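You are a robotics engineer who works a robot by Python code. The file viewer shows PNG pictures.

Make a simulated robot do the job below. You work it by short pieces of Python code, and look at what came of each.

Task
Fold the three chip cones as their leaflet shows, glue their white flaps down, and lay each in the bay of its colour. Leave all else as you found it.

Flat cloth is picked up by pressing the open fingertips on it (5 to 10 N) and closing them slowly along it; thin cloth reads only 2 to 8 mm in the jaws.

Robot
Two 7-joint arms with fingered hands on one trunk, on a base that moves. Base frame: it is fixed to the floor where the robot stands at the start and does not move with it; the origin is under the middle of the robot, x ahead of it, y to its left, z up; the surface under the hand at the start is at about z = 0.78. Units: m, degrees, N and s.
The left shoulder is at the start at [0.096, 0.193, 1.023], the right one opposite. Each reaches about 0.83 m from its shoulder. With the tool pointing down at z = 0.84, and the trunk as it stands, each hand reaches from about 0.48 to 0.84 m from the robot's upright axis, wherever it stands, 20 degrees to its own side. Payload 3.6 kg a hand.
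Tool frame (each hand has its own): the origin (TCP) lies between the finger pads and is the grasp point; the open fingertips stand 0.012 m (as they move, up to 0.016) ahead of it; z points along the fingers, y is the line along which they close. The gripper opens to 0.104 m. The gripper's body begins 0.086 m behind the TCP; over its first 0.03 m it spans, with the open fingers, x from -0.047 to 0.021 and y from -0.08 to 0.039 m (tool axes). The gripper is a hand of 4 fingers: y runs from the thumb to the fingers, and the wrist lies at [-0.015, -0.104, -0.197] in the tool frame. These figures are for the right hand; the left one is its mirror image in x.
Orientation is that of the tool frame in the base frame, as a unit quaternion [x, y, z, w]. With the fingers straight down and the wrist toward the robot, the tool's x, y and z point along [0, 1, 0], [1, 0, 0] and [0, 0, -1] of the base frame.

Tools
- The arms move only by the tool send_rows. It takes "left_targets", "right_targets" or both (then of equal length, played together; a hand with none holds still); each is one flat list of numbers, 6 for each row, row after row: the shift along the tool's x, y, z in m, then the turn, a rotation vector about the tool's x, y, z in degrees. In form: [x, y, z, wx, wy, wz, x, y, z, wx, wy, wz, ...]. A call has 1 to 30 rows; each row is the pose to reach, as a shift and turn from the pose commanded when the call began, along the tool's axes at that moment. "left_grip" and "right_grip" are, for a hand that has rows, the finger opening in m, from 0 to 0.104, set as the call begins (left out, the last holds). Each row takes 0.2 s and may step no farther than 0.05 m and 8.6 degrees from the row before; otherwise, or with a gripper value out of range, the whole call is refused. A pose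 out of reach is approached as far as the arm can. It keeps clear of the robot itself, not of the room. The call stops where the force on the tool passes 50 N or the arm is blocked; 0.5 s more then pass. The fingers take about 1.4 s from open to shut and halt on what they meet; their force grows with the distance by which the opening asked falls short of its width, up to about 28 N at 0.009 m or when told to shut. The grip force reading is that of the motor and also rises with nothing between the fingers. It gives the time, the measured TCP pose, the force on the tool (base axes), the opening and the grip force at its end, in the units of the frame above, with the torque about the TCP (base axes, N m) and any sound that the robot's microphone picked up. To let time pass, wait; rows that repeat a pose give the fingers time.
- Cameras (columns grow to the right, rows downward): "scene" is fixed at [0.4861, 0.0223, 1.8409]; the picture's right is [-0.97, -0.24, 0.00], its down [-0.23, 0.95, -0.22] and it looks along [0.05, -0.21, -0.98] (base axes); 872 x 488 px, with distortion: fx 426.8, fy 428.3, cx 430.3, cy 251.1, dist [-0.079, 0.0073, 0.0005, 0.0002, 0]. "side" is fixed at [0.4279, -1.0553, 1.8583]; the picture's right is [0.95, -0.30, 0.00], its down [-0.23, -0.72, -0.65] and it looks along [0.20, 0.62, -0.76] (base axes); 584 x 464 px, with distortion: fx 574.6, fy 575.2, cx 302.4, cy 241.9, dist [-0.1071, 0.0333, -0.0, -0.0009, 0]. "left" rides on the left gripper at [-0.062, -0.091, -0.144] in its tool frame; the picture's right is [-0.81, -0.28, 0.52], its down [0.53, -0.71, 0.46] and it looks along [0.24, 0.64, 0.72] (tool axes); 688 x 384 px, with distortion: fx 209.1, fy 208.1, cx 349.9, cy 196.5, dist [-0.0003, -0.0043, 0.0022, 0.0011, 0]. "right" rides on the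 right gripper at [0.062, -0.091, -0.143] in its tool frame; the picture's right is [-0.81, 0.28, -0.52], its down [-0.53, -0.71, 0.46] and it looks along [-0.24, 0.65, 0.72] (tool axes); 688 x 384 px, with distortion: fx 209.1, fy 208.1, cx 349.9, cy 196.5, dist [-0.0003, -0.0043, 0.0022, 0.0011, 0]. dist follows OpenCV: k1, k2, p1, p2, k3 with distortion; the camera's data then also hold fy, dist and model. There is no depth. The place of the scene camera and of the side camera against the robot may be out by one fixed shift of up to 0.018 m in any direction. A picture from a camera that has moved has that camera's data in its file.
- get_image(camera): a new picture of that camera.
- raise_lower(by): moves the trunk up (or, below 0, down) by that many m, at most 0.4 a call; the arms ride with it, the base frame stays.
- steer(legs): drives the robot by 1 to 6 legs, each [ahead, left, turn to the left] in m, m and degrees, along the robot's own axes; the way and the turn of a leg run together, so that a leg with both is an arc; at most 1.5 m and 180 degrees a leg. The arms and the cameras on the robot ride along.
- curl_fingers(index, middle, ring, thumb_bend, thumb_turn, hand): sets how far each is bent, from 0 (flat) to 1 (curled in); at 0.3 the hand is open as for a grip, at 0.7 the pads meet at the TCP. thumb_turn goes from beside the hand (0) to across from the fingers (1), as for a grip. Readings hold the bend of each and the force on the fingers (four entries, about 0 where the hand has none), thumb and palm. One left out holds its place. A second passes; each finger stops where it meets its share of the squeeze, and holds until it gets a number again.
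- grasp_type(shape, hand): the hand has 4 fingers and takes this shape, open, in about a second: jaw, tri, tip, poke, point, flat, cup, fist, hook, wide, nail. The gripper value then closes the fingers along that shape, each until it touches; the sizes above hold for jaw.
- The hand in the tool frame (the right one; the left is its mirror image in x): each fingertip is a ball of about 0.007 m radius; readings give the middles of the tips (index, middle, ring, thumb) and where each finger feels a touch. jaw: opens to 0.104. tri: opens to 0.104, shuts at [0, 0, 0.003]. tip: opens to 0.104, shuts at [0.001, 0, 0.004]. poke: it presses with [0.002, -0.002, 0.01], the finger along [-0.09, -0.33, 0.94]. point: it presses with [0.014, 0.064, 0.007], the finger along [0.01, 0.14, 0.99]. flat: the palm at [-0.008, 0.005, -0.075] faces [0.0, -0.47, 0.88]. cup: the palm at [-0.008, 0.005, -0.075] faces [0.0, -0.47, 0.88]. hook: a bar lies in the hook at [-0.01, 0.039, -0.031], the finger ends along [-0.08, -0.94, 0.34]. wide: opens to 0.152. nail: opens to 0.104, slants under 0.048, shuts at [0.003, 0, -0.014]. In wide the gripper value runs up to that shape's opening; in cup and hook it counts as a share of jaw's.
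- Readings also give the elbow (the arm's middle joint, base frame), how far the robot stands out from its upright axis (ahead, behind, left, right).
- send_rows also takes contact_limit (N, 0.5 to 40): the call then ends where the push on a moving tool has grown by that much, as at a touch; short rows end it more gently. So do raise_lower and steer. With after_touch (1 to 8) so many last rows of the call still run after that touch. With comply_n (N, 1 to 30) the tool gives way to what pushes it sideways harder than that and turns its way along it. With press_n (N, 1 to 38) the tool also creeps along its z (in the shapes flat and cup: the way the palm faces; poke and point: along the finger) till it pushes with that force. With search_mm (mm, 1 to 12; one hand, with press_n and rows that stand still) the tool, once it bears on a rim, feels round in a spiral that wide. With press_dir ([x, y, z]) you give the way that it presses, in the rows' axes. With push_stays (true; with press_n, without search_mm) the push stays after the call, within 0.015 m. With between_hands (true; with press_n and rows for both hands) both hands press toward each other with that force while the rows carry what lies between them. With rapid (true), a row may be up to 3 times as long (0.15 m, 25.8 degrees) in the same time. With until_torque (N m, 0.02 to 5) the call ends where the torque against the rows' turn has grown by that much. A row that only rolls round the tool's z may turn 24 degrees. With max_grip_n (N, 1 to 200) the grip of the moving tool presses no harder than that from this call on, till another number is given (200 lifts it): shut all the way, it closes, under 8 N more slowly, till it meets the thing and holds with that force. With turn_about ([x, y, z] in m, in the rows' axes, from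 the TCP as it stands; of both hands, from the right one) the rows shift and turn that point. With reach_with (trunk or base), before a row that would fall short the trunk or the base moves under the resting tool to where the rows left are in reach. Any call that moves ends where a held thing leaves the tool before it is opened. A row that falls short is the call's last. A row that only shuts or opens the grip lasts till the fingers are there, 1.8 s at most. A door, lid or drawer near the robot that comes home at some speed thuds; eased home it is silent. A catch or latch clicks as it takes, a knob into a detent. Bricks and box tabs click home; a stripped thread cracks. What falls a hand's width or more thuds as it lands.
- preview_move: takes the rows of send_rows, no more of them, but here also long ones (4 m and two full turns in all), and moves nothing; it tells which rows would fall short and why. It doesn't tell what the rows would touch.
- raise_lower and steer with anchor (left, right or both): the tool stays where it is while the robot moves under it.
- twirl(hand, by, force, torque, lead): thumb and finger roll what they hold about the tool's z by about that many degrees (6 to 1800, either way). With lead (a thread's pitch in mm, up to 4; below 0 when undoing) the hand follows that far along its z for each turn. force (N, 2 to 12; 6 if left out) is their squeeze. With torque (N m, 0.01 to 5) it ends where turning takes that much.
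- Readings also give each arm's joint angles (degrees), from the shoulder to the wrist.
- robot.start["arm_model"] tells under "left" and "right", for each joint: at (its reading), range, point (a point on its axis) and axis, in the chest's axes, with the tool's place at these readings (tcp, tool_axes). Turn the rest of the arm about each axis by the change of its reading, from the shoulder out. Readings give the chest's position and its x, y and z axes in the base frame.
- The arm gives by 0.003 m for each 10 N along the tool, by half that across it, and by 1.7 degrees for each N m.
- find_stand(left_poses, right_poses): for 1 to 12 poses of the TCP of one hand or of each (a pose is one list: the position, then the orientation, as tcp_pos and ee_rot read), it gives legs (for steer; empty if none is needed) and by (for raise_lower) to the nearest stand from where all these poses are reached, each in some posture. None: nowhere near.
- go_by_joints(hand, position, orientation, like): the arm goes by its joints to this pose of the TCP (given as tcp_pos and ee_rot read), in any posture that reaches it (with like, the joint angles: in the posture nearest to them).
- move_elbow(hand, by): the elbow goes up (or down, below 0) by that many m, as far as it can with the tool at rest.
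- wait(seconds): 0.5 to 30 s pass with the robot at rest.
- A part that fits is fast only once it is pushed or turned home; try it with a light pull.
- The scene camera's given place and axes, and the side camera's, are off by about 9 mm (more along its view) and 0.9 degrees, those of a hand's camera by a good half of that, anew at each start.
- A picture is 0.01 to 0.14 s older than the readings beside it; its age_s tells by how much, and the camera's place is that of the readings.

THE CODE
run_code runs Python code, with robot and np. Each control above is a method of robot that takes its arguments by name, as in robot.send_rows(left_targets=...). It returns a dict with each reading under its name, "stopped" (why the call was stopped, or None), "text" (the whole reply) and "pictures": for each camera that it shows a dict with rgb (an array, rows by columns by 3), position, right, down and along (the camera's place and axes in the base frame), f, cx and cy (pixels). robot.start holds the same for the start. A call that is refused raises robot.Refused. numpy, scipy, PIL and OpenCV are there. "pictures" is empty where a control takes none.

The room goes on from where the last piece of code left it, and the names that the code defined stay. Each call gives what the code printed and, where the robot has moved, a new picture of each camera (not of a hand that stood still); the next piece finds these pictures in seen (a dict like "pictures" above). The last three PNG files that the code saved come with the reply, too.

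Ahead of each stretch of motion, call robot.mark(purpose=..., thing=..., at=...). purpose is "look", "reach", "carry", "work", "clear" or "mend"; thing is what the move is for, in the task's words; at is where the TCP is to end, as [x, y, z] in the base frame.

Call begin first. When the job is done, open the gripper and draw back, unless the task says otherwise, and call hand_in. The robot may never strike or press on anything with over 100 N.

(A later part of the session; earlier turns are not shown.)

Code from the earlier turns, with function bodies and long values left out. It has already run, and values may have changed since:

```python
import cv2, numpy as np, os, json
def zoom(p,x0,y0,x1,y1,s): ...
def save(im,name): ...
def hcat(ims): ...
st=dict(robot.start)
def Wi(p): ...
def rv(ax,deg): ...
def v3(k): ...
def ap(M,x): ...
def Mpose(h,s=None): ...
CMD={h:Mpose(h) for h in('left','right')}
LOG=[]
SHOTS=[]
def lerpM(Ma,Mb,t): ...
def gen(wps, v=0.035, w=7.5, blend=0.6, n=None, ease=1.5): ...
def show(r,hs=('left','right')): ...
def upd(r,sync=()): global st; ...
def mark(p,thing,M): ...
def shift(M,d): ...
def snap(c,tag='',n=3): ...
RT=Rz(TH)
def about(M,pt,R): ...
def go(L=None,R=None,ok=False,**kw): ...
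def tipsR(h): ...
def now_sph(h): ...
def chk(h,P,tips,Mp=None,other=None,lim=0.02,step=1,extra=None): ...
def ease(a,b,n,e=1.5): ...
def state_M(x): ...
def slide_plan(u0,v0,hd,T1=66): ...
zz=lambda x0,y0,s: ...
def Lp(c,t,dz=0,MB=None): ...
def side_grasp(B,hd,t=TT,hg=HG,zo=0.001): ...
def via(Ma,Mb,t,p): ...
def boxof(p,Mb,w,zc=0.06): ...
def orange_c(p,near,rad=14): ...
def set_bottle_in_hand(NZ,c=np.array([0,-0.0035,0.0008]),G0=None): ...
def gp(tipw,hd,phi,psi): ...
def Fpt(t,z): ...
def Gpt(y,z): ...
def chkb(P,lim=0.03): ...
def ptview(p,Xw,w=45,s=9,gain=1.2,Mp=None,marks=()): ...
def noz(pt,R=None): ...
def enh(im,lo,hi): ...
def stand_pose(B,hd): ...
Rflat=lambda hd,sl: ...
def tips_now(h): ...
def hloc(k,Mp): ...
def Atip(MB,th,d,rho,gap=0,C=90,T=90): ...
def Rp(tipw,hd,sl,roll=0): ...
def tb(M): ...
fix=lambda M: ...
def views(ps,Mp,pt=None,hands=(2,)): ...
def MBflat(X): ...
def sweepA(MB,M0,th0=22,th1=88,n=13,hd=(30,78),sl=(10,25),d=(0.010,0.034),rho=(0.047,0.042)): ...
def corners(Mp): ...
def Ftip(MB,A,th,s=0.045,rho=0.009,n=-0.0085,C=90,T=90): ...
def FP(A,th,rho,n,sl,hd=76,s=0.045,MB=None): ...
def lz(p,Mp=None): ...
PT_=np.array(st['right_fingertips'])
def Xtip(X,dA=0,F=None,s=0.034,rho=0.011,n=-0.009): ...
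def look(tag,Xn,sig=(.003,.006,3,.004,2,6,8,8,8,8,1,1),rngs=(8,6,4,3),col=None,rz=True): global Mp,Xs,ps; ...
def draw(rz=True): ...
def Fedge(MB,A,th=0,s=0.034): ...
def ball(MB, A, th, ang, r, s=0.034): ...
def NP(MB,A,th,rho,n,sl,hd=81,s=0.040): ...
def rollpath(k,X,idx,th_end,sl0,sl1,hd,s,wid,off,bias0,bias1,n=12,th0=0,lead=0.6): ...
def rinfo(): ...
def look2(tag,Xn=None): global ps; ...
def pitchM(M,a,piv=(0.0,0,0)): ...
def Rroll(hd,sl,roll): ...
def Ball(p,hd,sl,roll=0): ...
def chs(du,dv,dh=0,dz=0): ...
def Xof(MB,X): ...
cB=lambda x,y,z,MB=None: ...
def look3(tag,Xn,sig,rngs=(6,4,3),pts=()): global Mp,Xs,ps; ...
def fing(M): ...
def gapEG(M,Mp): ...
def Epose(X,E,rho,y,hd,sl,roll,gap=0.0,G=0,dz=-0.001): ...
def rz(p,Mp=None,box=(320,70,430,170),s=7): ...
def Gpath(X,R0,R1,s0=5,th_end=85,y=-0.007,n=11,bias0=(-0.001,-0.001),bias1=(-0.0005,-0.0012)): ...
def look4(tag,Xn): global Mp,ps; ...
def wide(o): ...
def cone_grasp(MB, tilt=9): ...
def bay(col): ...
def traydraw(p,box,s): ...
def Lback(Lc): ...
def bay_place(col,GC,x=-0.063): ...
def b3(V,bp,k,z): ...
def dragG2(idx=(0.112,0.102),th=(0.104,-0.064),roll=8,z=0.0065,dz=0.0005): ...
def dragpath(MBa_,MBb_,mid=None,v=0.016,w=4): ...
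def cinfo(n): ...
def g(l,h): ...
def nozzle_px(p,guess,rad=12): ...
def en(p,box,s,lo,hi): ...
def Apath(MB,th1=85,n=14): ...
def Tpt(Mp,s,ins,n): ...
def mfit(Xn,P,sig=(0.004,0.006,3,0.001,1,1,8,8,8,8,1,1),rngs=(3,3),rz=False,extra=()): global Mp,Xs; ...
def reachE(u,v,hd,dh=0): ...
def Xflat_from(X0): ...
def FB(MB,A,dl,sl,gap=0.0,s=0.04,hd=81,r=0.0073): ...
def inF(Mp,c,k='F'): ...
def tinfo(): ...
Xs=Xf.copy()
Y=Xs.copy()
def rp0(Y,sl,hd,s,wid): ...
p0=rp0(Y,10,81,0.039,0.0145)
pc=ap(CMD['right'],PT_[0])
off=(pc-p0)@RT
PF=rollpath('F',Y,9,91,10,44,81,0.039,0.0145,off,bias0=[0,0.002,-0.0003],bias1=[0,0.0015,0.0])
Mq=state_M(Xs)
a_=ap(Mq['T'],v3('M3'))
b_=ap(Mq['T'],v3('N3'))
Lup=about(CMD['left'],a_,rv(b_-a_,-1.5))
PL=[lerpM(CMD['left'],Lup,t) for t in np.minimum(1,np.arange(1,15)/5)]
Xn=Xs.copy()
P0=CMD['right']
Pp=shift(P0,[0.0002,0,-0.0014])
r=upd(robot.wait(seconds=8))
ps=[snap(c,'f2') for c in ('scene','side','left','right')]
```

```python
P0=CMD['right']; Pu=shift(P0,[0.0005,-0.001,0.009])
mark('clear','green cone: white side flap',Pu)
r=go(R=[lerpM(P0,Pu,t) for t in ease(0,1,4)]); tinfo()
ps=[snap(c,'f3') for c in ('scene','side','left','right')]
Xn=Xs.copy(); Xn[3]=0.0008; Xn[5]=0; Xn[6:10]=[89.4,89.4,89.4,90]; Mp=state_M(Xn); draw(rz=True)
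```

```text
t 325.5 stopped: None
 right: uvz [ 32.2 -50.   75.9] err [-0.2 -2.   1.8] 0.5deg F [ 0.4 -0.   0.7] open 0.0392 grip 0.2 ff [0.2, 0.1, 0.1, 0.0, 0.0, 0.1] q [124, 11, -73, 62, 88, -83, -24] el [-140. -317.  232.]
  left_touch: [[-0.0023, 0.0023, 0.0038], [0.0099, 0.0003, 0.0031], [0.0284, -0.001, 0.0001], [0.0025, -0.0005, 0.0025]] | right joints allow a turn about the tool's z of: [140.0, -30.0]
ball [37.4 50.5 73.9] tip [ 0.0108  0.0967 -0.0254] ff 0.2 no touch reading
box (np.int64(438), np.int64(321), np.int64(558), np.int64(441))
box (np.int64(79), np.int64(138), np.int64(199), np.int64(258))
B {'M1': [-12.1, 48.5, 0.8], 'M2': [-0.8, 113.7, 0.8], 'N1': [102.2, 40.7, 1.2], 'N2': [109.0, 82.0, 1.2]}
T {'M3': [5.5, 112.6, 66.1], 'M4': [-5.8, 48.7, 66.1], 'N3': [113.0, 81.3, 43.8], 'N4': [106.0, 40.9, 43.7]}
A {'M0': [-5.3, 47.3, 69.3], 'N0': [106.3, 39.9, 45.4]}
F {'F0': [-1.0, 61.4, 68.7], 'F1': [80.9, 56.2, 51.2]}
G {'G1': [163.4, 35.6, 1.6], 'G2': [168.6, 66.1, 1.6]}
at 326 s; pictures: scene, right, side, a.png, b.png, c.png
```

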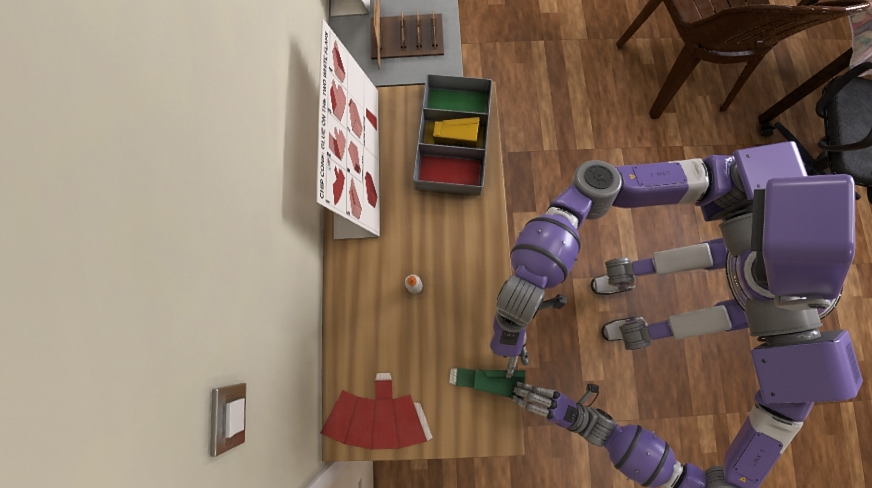

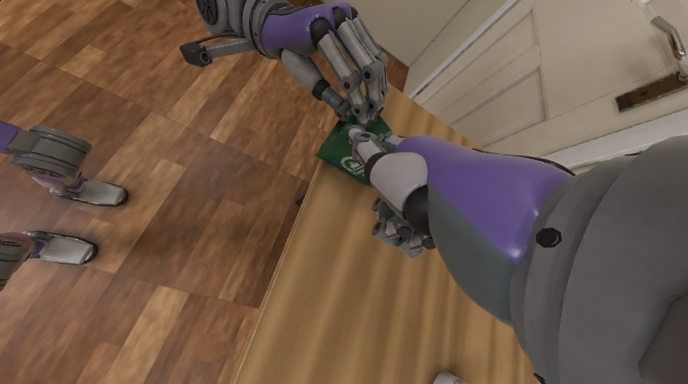

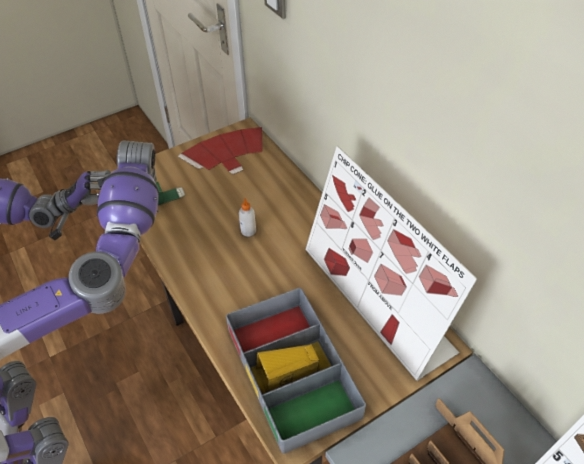

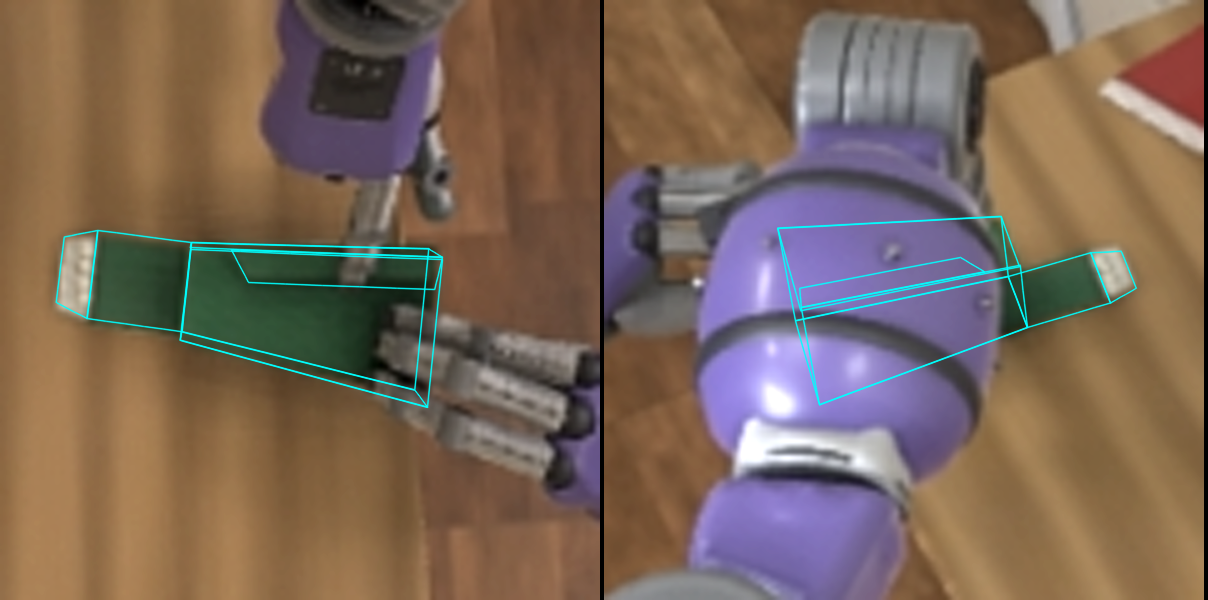

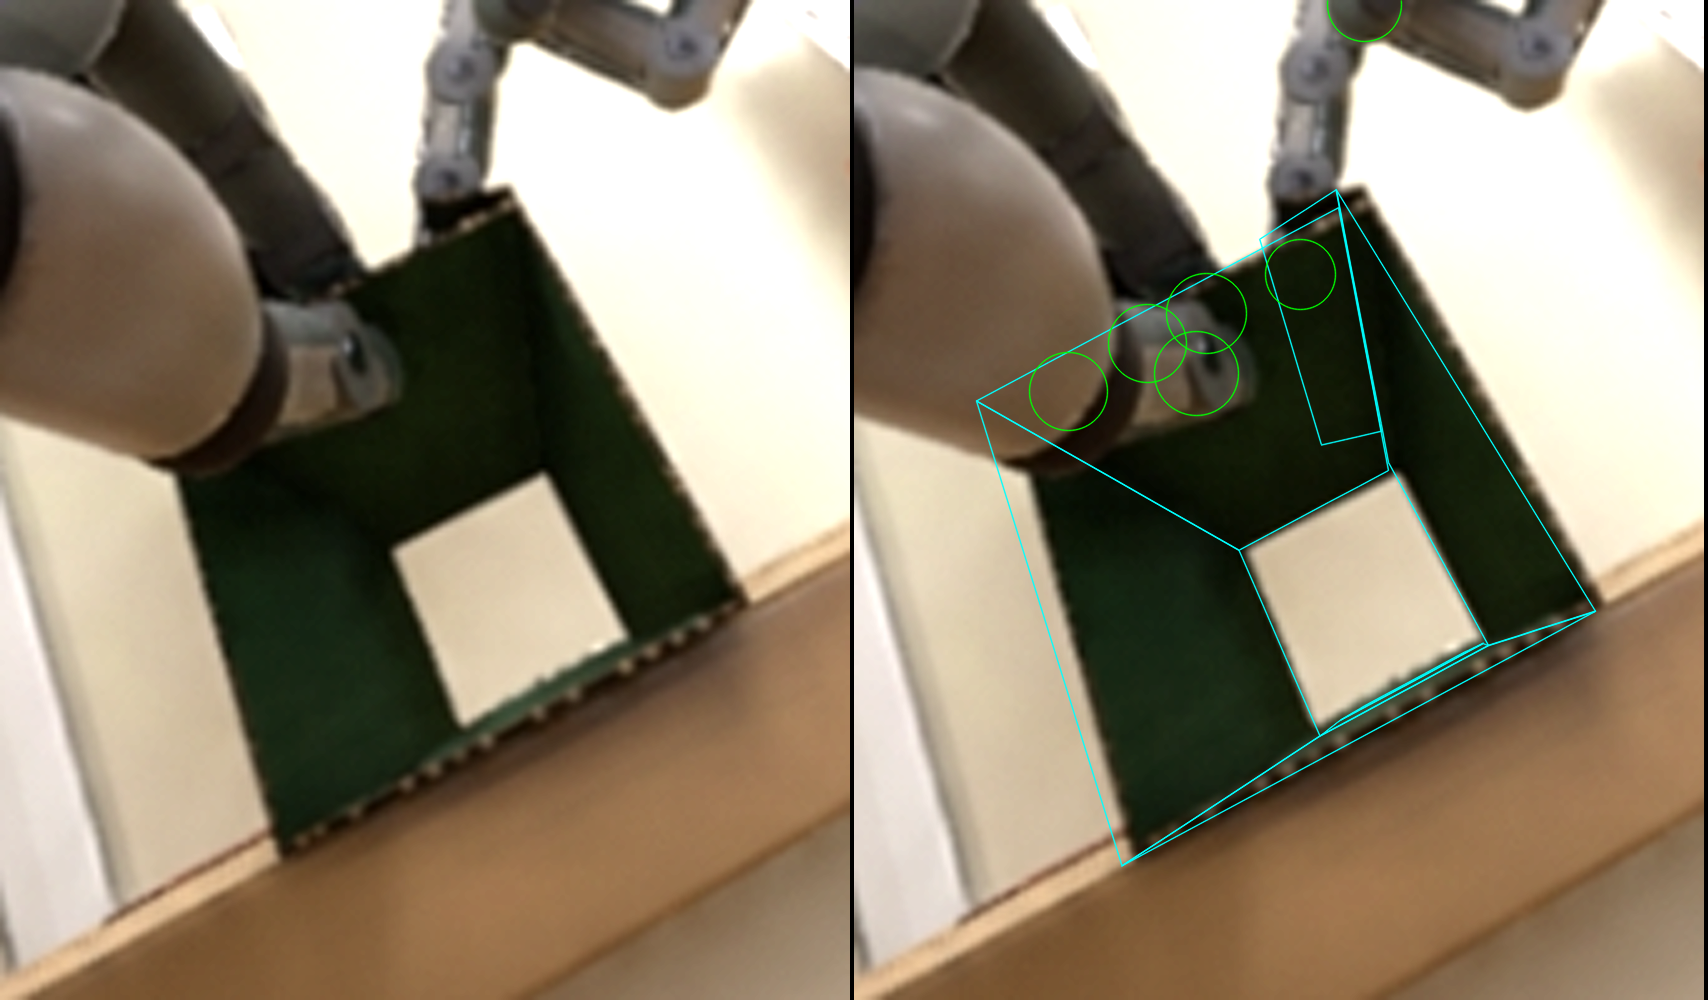

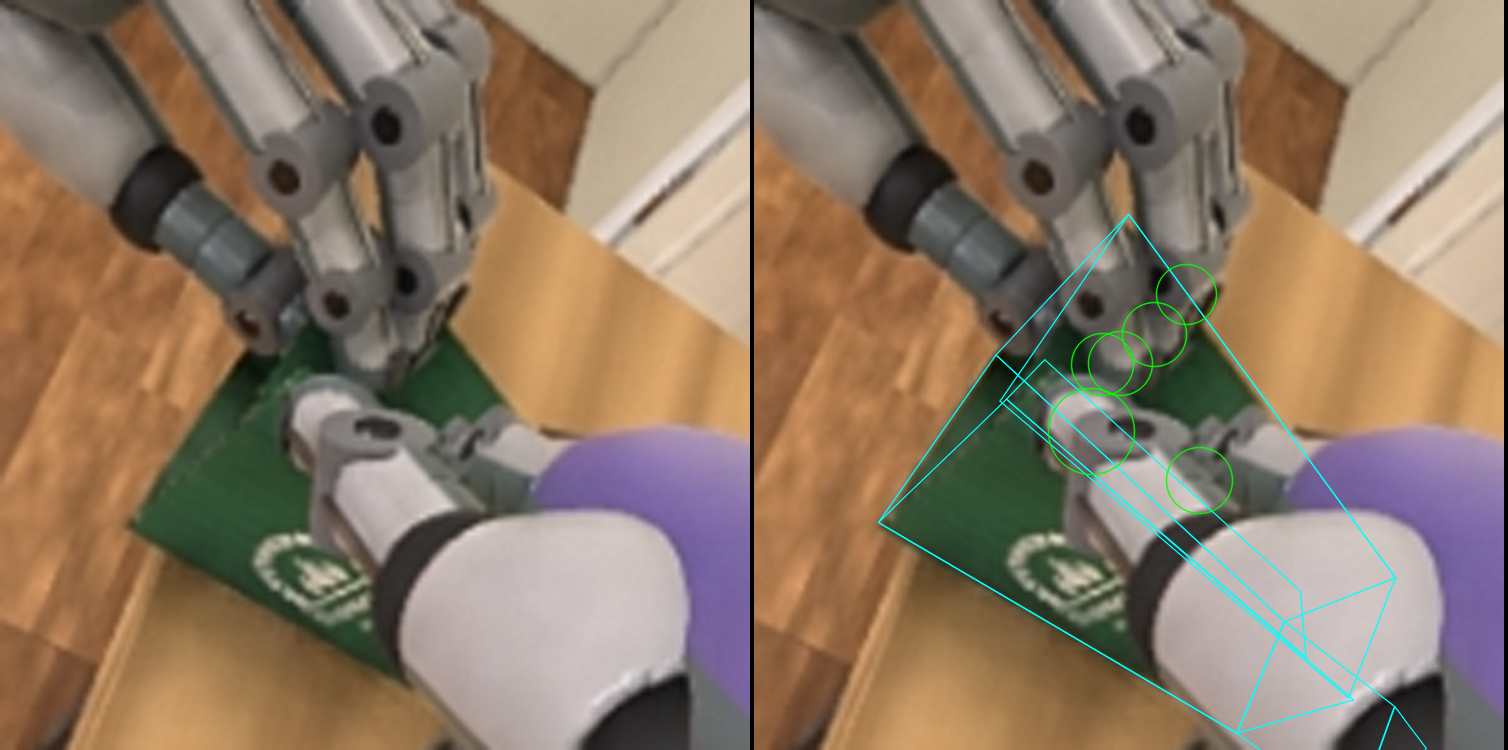

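```python
for i,l in enumerate(LOG):
    t=l.get('time_s')
    if t is None: continue
    if 'right_tcp_pos' in l:
        M=Mpose('right',l); tp=l.get('right_fingertips')
        if 90<t<215 or t>250: print(i,t,(Wi(ap(M,tp[0]))*1e3).round(1),l['right_finger forces'][:4],l['right_opening'],l.get('stopped') and l['stopped'][:30])
```

```text
37 90.8 [209.9 -66.3  51.8] [0.0, 0.0, 0.0, 0.0] 0.071 None
38 92.7 [191.  -55.3  51. ] [1.5, 0.0, 0.1, 0.0] 0.0322 None
39 93.5 [190.1 -55.5  52. ] [4.5, 1.9, 1.3, 0.1] 0.0311 None
40 99.2 [ 24.9 -33.7  69.3] [3.5, 1.9, 1.5, 0.0] 0.0306 None
41 100.6 [ 30.7 -35.4  60.2] [3.4, 2.2, 1.1, 0.1] 0.0306 None
42 104.2 [ 90.5 -26.3  59.6] [3.9, 1.9, 1.2, 0.0] 0.0314 None
43 106.1 [185.2  29.5  70.9] [3.8, 1.9, 1.1, 0.0] 0.0314 None
44 109.6 [190.7  47.3  72.7] [4.0, 2.0, 0.8, 0.0] 0.0312 None
45 114.7 [269.7 -47.6  63.3] [3.6, 2.1, 1.0, 0.0] 0.0314 None
46 116.4 [269.6 -50.2  48.6] [3.2, 2.6, 0.7, 0.1] 0.0291 stopped in row 5 (right hand):
47 121.5 [  27.4 -126.1   72.7] [0.1, 0.0, 0.0, 0.0] 0.0691 None
48 122.4 [ 56.3 -88.4 101.7] [0.0, 0.0, 0.0, 0.0] 0.096 None
49 123.7 [ 58.1 -84.8 106.6] [0.0, 0.1, 0.0, 0.1] 0.0388 None
50 126.2 [-13.6 -41.6  -8. ] [0.3, 0.1, 0.1, 0.1] 0.0381 None
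51 127.9 [  7.9 -49.4  11.8] [0.2, 0.0, 0.1, 0.0] 0.0385 None
52 129.0 [  7.9 -49.2  11.5] [0.2, 0.0, 0.0, 0.0] 0.0385 None
53 130.1 [  7.4 -50.3  10. ] [0.6, 0.0, 0.0, 0.0] 0.0384 None
54 133.7 [ 34.7 -10.9  42.9] [0.6, 0.0, 0.0, 0.0] 0.0391 None
55 135.3 [ 49.3 -18.5  64. ] [0.3, 0.1, 0.1, 0.0] 0.0391 None
56 136.2 [ 49.6 -18.5  64.1] [0.3, 0.0, 0.1, 0.0] 0.0391 None
57 137.5 [ 49.3 -18.5  64.2] [0.3, 0.0, 0.0, 0.0] 0.0395 None
58 138.5 [ 49.4 -18.5  64.1] [0.2, 0.1, 0.0, 0.0] 0.039 None
59 141.0 [ 49.7 -18.6  64. ] [0.0, 0.1, 0.0, 0.0] 0.0393 None
60 143.4 [ 35.9 -27.   34.1] [0.1, 0.0, 0.0, 0.1] 0.0393 None
61 146.0 [43.3 25.6 69.3] [2.5, 0.0, 0.0, 0.0] 0.0398 None
62 147.6 [42.  26.2 87.9] [0.7, 0.0, 0.0, 0.0] 0.0391 None
63 150.5 [ 31.9 -38.6  47. ] [0.1, 0.0, 0.1, 0.0] 0.039 None
64 153.9 [38.  10.8 73.4] [0.6, 0.0, 0.0, 0.0] 0.0399 None
65 156.6 [39.3 29.2 66.4] [2.0, 0.0, 0.0, 0.0] 0.0396 None
66 157.4 [39.9 32.  65.7] [2.7, 0.0, 0.0, 0.1] 0.04 None
67 165.4 [39.8 32.  65.8] [2.5, 0.0, 0.0, 0.0] 0.04 None
68 166.4 [39.6 29.1 69.5] [0.1, 0.1, 0.0, 0.1] 0.0393 None
69 168.9 [142.9  -8.2   9.4] [0.1, 0.1, 0.0, 0.1] 0.0392 None
70 170.3 [140.   20.2  11.9] [0.4, 0.0, 0.0, 0.1] 0.0393 None
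71 172.4 [146.2  19.7  17.5] [0.7, 0.0, 0.0, 0.1] 0.0392 None
72 175.8 [119.4  37.4  60.4] [0.2, 0.0, 0.0, 0.0] 0.0392 None
73 178.4 [100.8  40.2  53.4] [1.1, 0.0, 0.1, 0.0] 0.0398 None
74 179.4 [100.4  40.4  52.5] [1.5, 0.0, 0.0, 0.2] 0.0398 None
75 187.4 [100.2  40.3  52.7] [1.6, 0.0, 0.1, 0.0] 0.0398 None
76 188.2 [101.3  36.3  58.6] [0.0, 0.0, 0.1, 0.0] 0.0397 None
77 194.7 [151.6  66.1 115.7] [0.0, 0.0, 0.0, 0.0] 0.0394 None
78 195.6 [136.5  61.8 109.2] [0.0, 0.0, 0.0, 0.0] 0.1278 None
79 197.5 [127.   59.9  42. ] [0.0, 0.0, 0.0, 0.0] 0.1372 None
80 199.2 [112.   60.7  37.7] [4.2, 2.7, 0.5, 0.0] 0.1123 None
81 204.1 [ 190.6 -556.   111.9] [4.0, 2.6, 0.5, 0.0] 0.1125 None
82 205.5 [ 187.1 -555.2   49.6] [3.9, 2.4, 0.6, 0.0] 0.1122 None
83 206.7 [ 187.3 -554.2   44.7] [3.8, 2.4, 0.6, 0.0] 0.1127 stopped in row 3 (right hand):
84 209.0 [ 194.5 -553.7   95.6] [0.0, 0.1, 0.1, 0.0] 0.1208 None
85 212.0 [ 247.1 -316.1   12.8] [0.0, 0.0, 0.0, 0.0] 0.1508 None
86 213.3 [ 248.1 -317.2   12.3] [0.0, 0.0, 0.1, 0.1] 0.1509 None
87 214.1 [ 257.7 -312.4   15.6] [0.0, 0.0, 0.0, 0.0] 0.1509 None
102 254.4 [ 19.3 -23.9  74. ] [3.1, 2.7, 1.4, 0.0] 0.0318 None
103 258.7 [ 85.2 -29.   65.3] [3.3, 2.4, 1.4, 0.0] 0.0317 None
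104 262.4 [190.3  44.6  56.4] [3.3, 2.4, 1.3, 0.1] 0.0317 None
105 264.8 [186.1  23.9  57.6] [3.3, 2.3, 1.2, 0.0] 0.0317 None
106 266.4 [189.1  49.7  56.8] [3.3, 2.3, 1.2, 0.0] 0.0317 None
107 271.6 [ 266.8 -177.7   57.5] [3.5, 2.6, 0.8, 0.1] 0.0312 None
108 272.9 [ 267.5 -177.3   52.3] [3.7, 2.6, 0.9, 0.0] 0.0312 stopped in row 4 (right hand):
109 277.5 [  23.2 -140.3   49.1] [0.0, 0.0, 0.0, 0.0] 0.0726 None
110 278.4 [  56.  -114.1   91.5] [0.0, 0.0, 0.0, 0.1] 0.0 None
111 279.7 [  56.6 -114.8   96.2] [0.0, 0.1, 0.0, 0.1] 0.0391 None
112 281.0 [  56.6 -114.8   96.2] [0.0, 0.0, 0.0, 0.1] 0.0391 None
113 283.9 [-11.4 -29.7 -13.3] [0.0, 0.1, 0.0, 0.1] 0.0388 None
114 285.2 [-11.5 -30.  -13.3] [0.1, 0.1, 0.0, 0.0] 0.0391 None
115 289.1 [ 6.4  2.6 43.3] [0.5, 0.1, 0.0, 0.1] 0.0389 None
116 290.1 [ 6.   2.3 43.4] [0.4, 0.1, 0.0, 0.0] 0.039 stopped in row 2 (left hand): 
117 292.7 [ 23.6 -57.4  33.6] [0.0, 0.0, 0.1, 0.1] 0.0388 None
118 294.7 [41.8 31.6 59.9] [0.3, 0.1, 0.0, 0.0] 0.0388 None
119 297.3 [42.3 32.1 60.2] [0.3, 0.1, 0.1, 0.1] 0.0388 None
120 298.5 [41.9 32.2 60.7] [1.1, 0.1, 0.0, 0.1] 0.0396 None
121 300.8 [ 33.1 -33.8  45. ] [0.1, 0.0, 0.0, 0.0] 0.039 None
122 304.3 [34.1 31.4 75.2] [0.0, 0.0, 0.1, 0.1] 0.039 None
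123 307.5 [31.8 -9.3 61.2] [0.2, 0.0, 0.1, 0.1] 0.0391 None
124 309.6 [34.8 32.4 69.8] [1.0, 0.0, 0.1, 0.1] 0.0391 None
125 311.3 [38.4 32.7 92.9] [0.4, 0.0, 0.1, 0.0] 0.0392 None
126 312.8 [35.  33.6 76.7] [0.7, 0.0, 0.1, 0.0] 0.0393 None
127 315.8 [34.6 52.7 67.1] [2.0, 0.0, 0.0, 0.0] 0.0395 None
128 316.4 [36.2 53.1 66.1] [2.0, 0.0, 0.1, 0.0] 0.0394 None
129 324.4 [36.2 53.1 66. ] [1.9, 0.0, 0.0, 0.0] 0.0393 None
130 325.5 [37.4 50.5 73.9] [0.2, 0.1, 0.1, 0.0] 0.0392 None
at 326 s; pictures: none, as the robot has not moved
```

```python
print([(i,p['tag']) for i,p in enumerate(SHOTS) if p['cam']=='left'])
```

```text
[(2, 'start'), (4, 'pre bottle'), (6, 'stand'), (12, 'dragged y'), (20, 'drag y4'), (21, 'bottle down'), (24, 'pre pinch y'), (30, 'C50'), (32, 'T68'), (34, 'slid'), (37, 'T90'), (40, 'pre bottle R'), (44, 'bottle held'), (46, 'nozzle over F'), (48, 'nozzle on F'), (50, 'nozzle on F'), (52, 'F glued'), (55, 'over G'), (59, 'bottle upright'), (60, 'flat'), (64, 'under A'), (67, 'now'), (71, 'A22'), (75, 'thumbdown'), (79, 'thumbdown'), (83, 'A88'), (87, 'A78'), (91, 'repinch'), (95, 'repinch'), (99, 'repinch'), (103, 'sq'), (107, 'sq2'), (111, 'F40'), (115, 'edge'), (119, 'rest'), (123, 'Aup'), (127, 'F90'), (131, 'Fpress'), (135, 'Ftest'), (139, 'tilt'), (143, 'under'), (147, 'E35'), (151, 'E84'), (155, 'G84'), (159, 'Gpress'), (163, 'Gtest'), (184, 'g0'), (188, 'g1'), (192, 'g2'), (196, 'g3'), (200, 'g4'), (204, 'g5'), (208, 'g6'), (212, 'b1'), (216, 'gF'), (220, 'gF2'), (224, 'gG'), (228, 'gG2'), (240, 'gA0'), (244, 'gA1'), (248, 'gA2'), (252, 'gA3'), (256, 'gA4'), (260, 'gA5'), (264, 'gA6'), (268, 'gA7'), (272, 'gA8'), (276, 'gA9'), (280, 'gA10'), (284, 'gA11'), (288, 'gA12'), (292, 'n0'), (296, 'f1'), (300, 'f2'), (304, 'f3')]
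at 326 s; pictures: none, as the robot has not moved
```

```python
zz=lambda p,g=1.9: np.clip(zoom(p,335,190,405,250,9)*g,0,255).astype(np.uint8)
save(np.vstack([hcat([zz(SHOTS[i],1.3) for i in (127,131,135)]),hcat([zz(SHOTS[i],2.5) for i in (296,300,304)])]),'a.png')
```

```text
at 326 s; pictures: a.png
```

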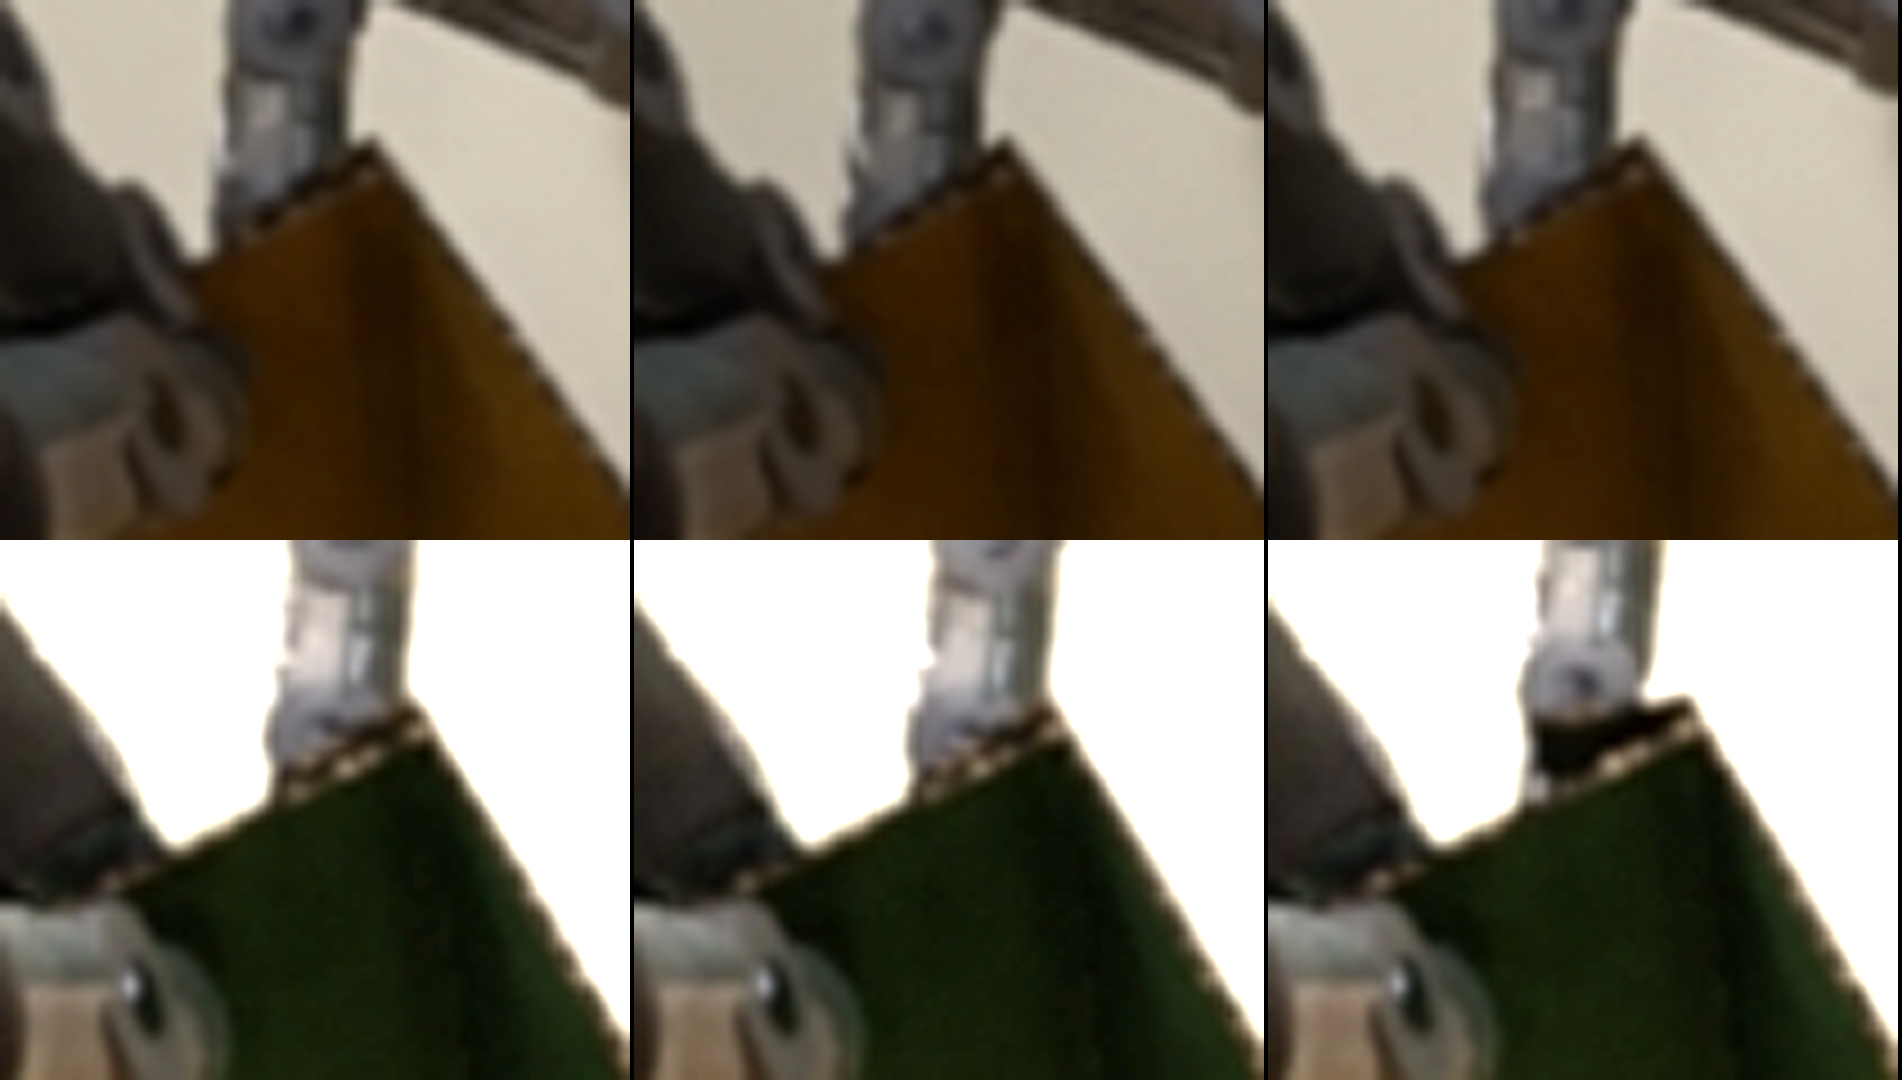

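```python
print([(i,p['tag'],p['cam']) for i,p in enumerate(SHOTS) if 50<=i<=68 or 214<=i<=242])
```

```text
[(50, 'nozzle on F', 'left'), (51, 'F glued', 'right'), (52, 'F glued', 'left'), (53, 'F glued', 'scene'), (54, 'over G', 'right'), (55, 'over G', 'left'), (56, 'over G', 'scene'), (57, 'G glued', 'right'), (58, 'bottle upright', 'right'), (59, 'bottle upright', 'left'), (60, 'flat', 'left'), (61, 'flat', 'right'), (62, 'flat', 'scene'), (63, 'under A', 'right'), (64, 'under A', 'left'), (65, 'now', 'scene'), (66, 'now', 'side'), (67, 'now', 'left'), (68, 'now', 'right'), (214, 'gF', 'scene'), (215, 'gF', 'side'), (216, 'gF', 'left'), (217, 'gF', 'right'), (218, 'gF2', 'scene'), (219, 'gF2', 'side'), (220, 'gF2', 'left'), (221, 'gF2', 'right'), (222, 'gG', 'scene'), (223, 'gG', 'side'), (224, 'gG', 'left'), (225, 'gG', 'right'), (226, 'gG2', 'scene'), (227, 'gG2', 'side'), (228, 'gG2', 'left'), (229, 'gG2', 'right'), (230, 'gG2b', 'right'), (231, 'gG2b', 'side'), (232, 'gG2b', 'scene'), (233, 'gG3', 'right'), (234, 'gG3', 'scene'), (235, 'bu2', 'right'), (236, 'bu2', 'side'), (237, 'bu2', 'scene'), (238, 'gA0', 'scene'), (239, 'gA0', 'side'), (240, 'gA0', 'left'), (241, 'gA0', 'right'), (242, 'gA1', 'scene')]
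at 326 s; pictures: none, as the robot has not moved
```

```python
from PIL import Image as _I
def big(p,box,s,g=1.0): return np.clip(zoom(p,*box,s)*g,0,255).astype(np.uint8)
save(np.vstack([hcat([big(SHOTS[51],(200,60,520,260),3),big(SHOTS[221],(200,60,520,260),3)]),hcat([big(SHOTS[61],(200,60,520,260),3),big(SHOTS[241],(200,60,520,260),3)])]),'a.png')
save(hcat([big(SHOTS[62],(450,330,550,400),9),big(SHOTS[238],(450,330,550,400),9)]),'b.png')
save(hcat([big(SHOTS[i],(330,170,450,300),5,1.4) for i in (123,288,292)]),'c.png')
```

```text
at 326 s; pictures: a.png, b.png, c.png
```

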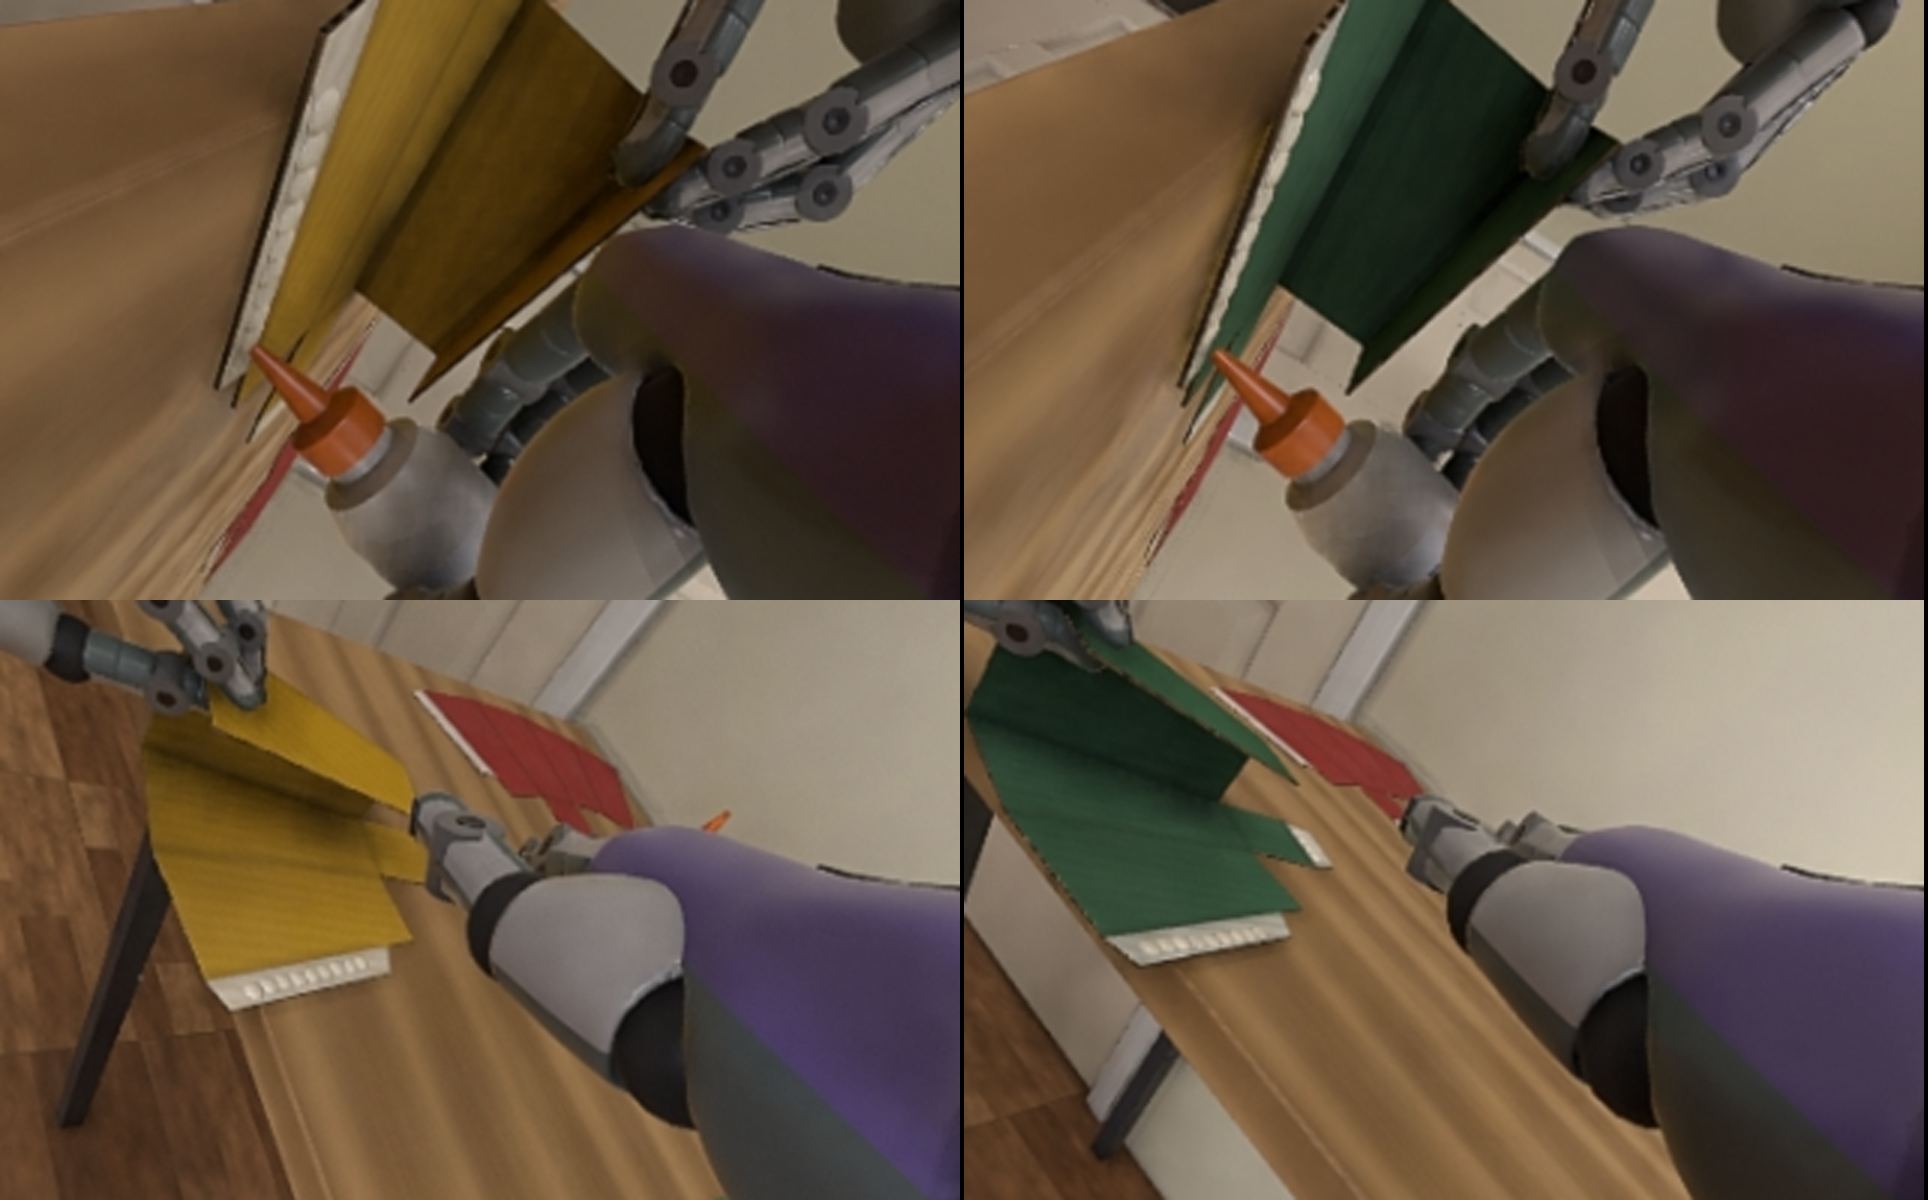

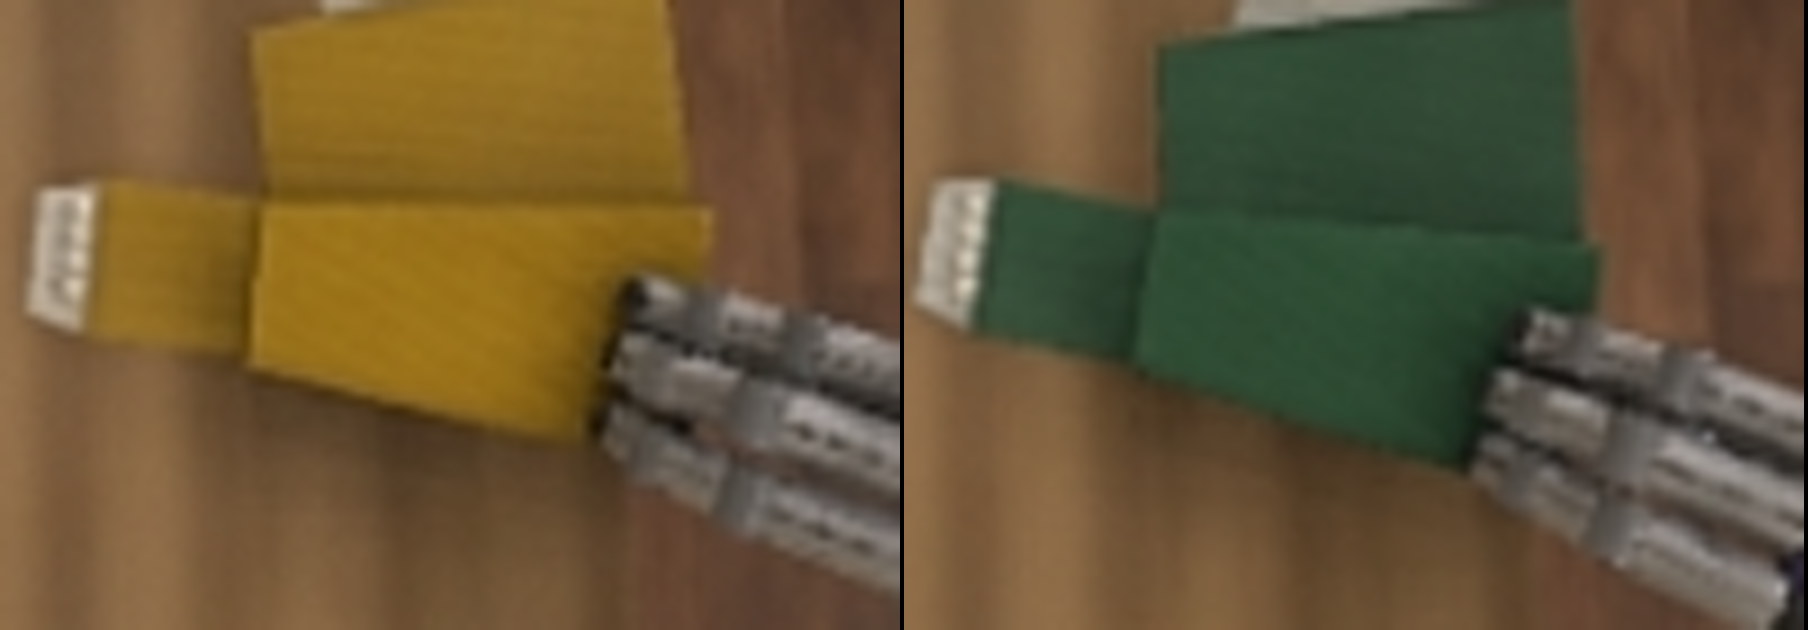

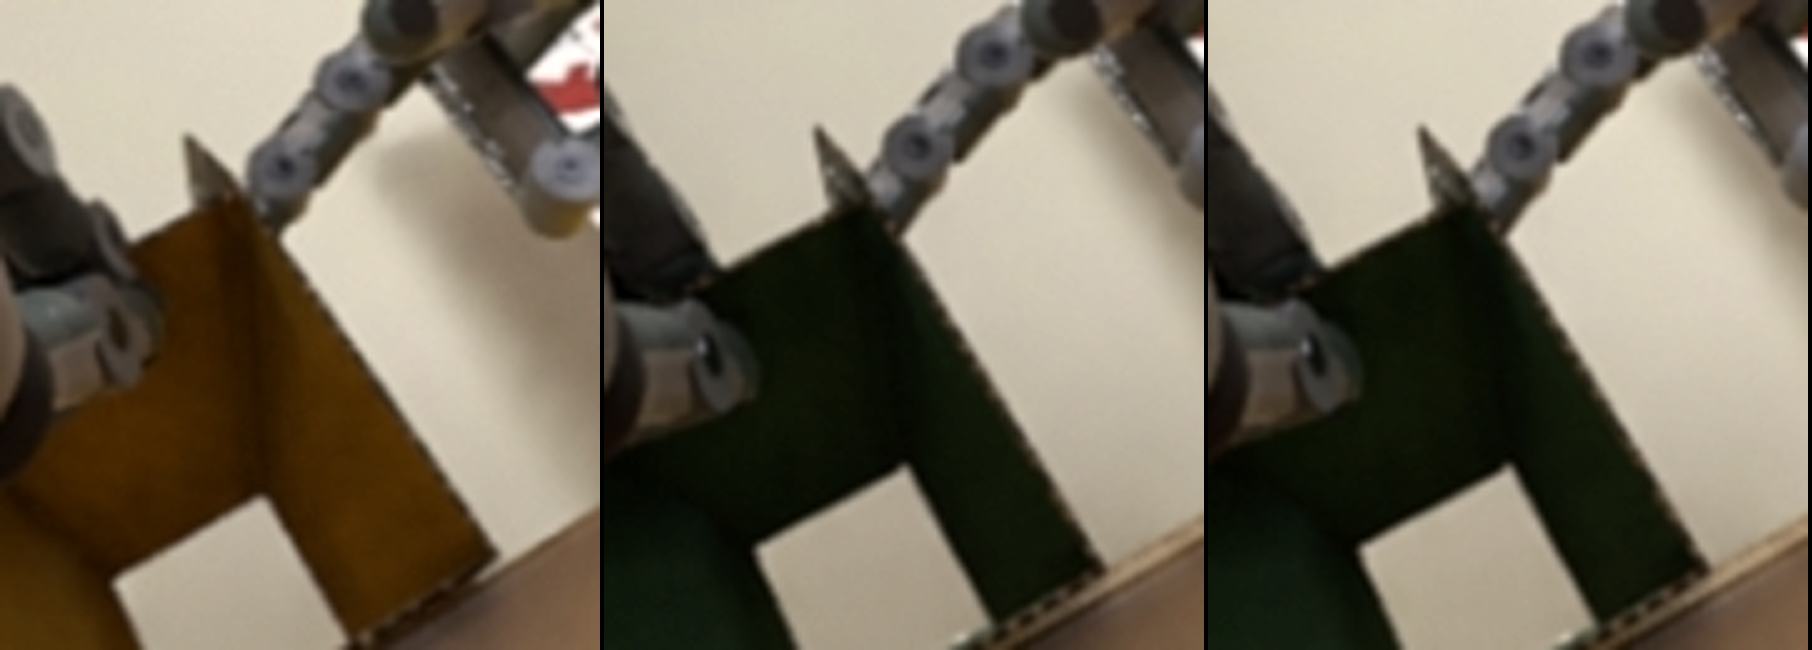

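```python
P0=CMD['right']; Pp2=shift(Pp,[0.0002,0.0022,-0.0028])
mark('mend','green cone: press white side flap',Pp2)
r=go(R=gen([P0,shift(Pp,[0,0.0008,0.001]),Pp2],v=0.004,n=5,ease=1)); tinfo()
ps=[snap(c,'f4') for c in ('scene','side','left','right')]
save(hcat([zz(SHOTS[300],2.5),zz(ps[2],2.5)]),'a.png'); save(lz(ps[2]),'b.png')
```

```text
t 326.7 stopped: None
 right: uvz [ 31.4 -46.   64. ] err [-0.7 -1.3  1.7] 0.9deg F [-0.1 -2.5  3.6] open 0.0395 grip 2.4 ff [3.7, 0.0, 0.0, 0.0, 0.0, 0.0] q [124, 12, -75, 63, 89, -81, -24] el [-140. -320.  229.]
  left_touch: [[-0.0018, 0.0019, 0.0036], [0.0099, 0.0007, 0.0029], [0.0274, -0.0008, 0.0001], [0.0022, 0.0, 0.0029]] | right_touch: [[0.014, 0.0991, -0.0221], -, -, -] | right joints allow a turn about the tool's z of: [130.0, -30.0]
ball [35.  55.9 63.2] tip [ 0.0124  0.0979 -0.0259] ff 3.7 touch along/up/side 2.8 -2.8 1.6
at 327 s; pictures: scene, right, side, a.png, b.png
```

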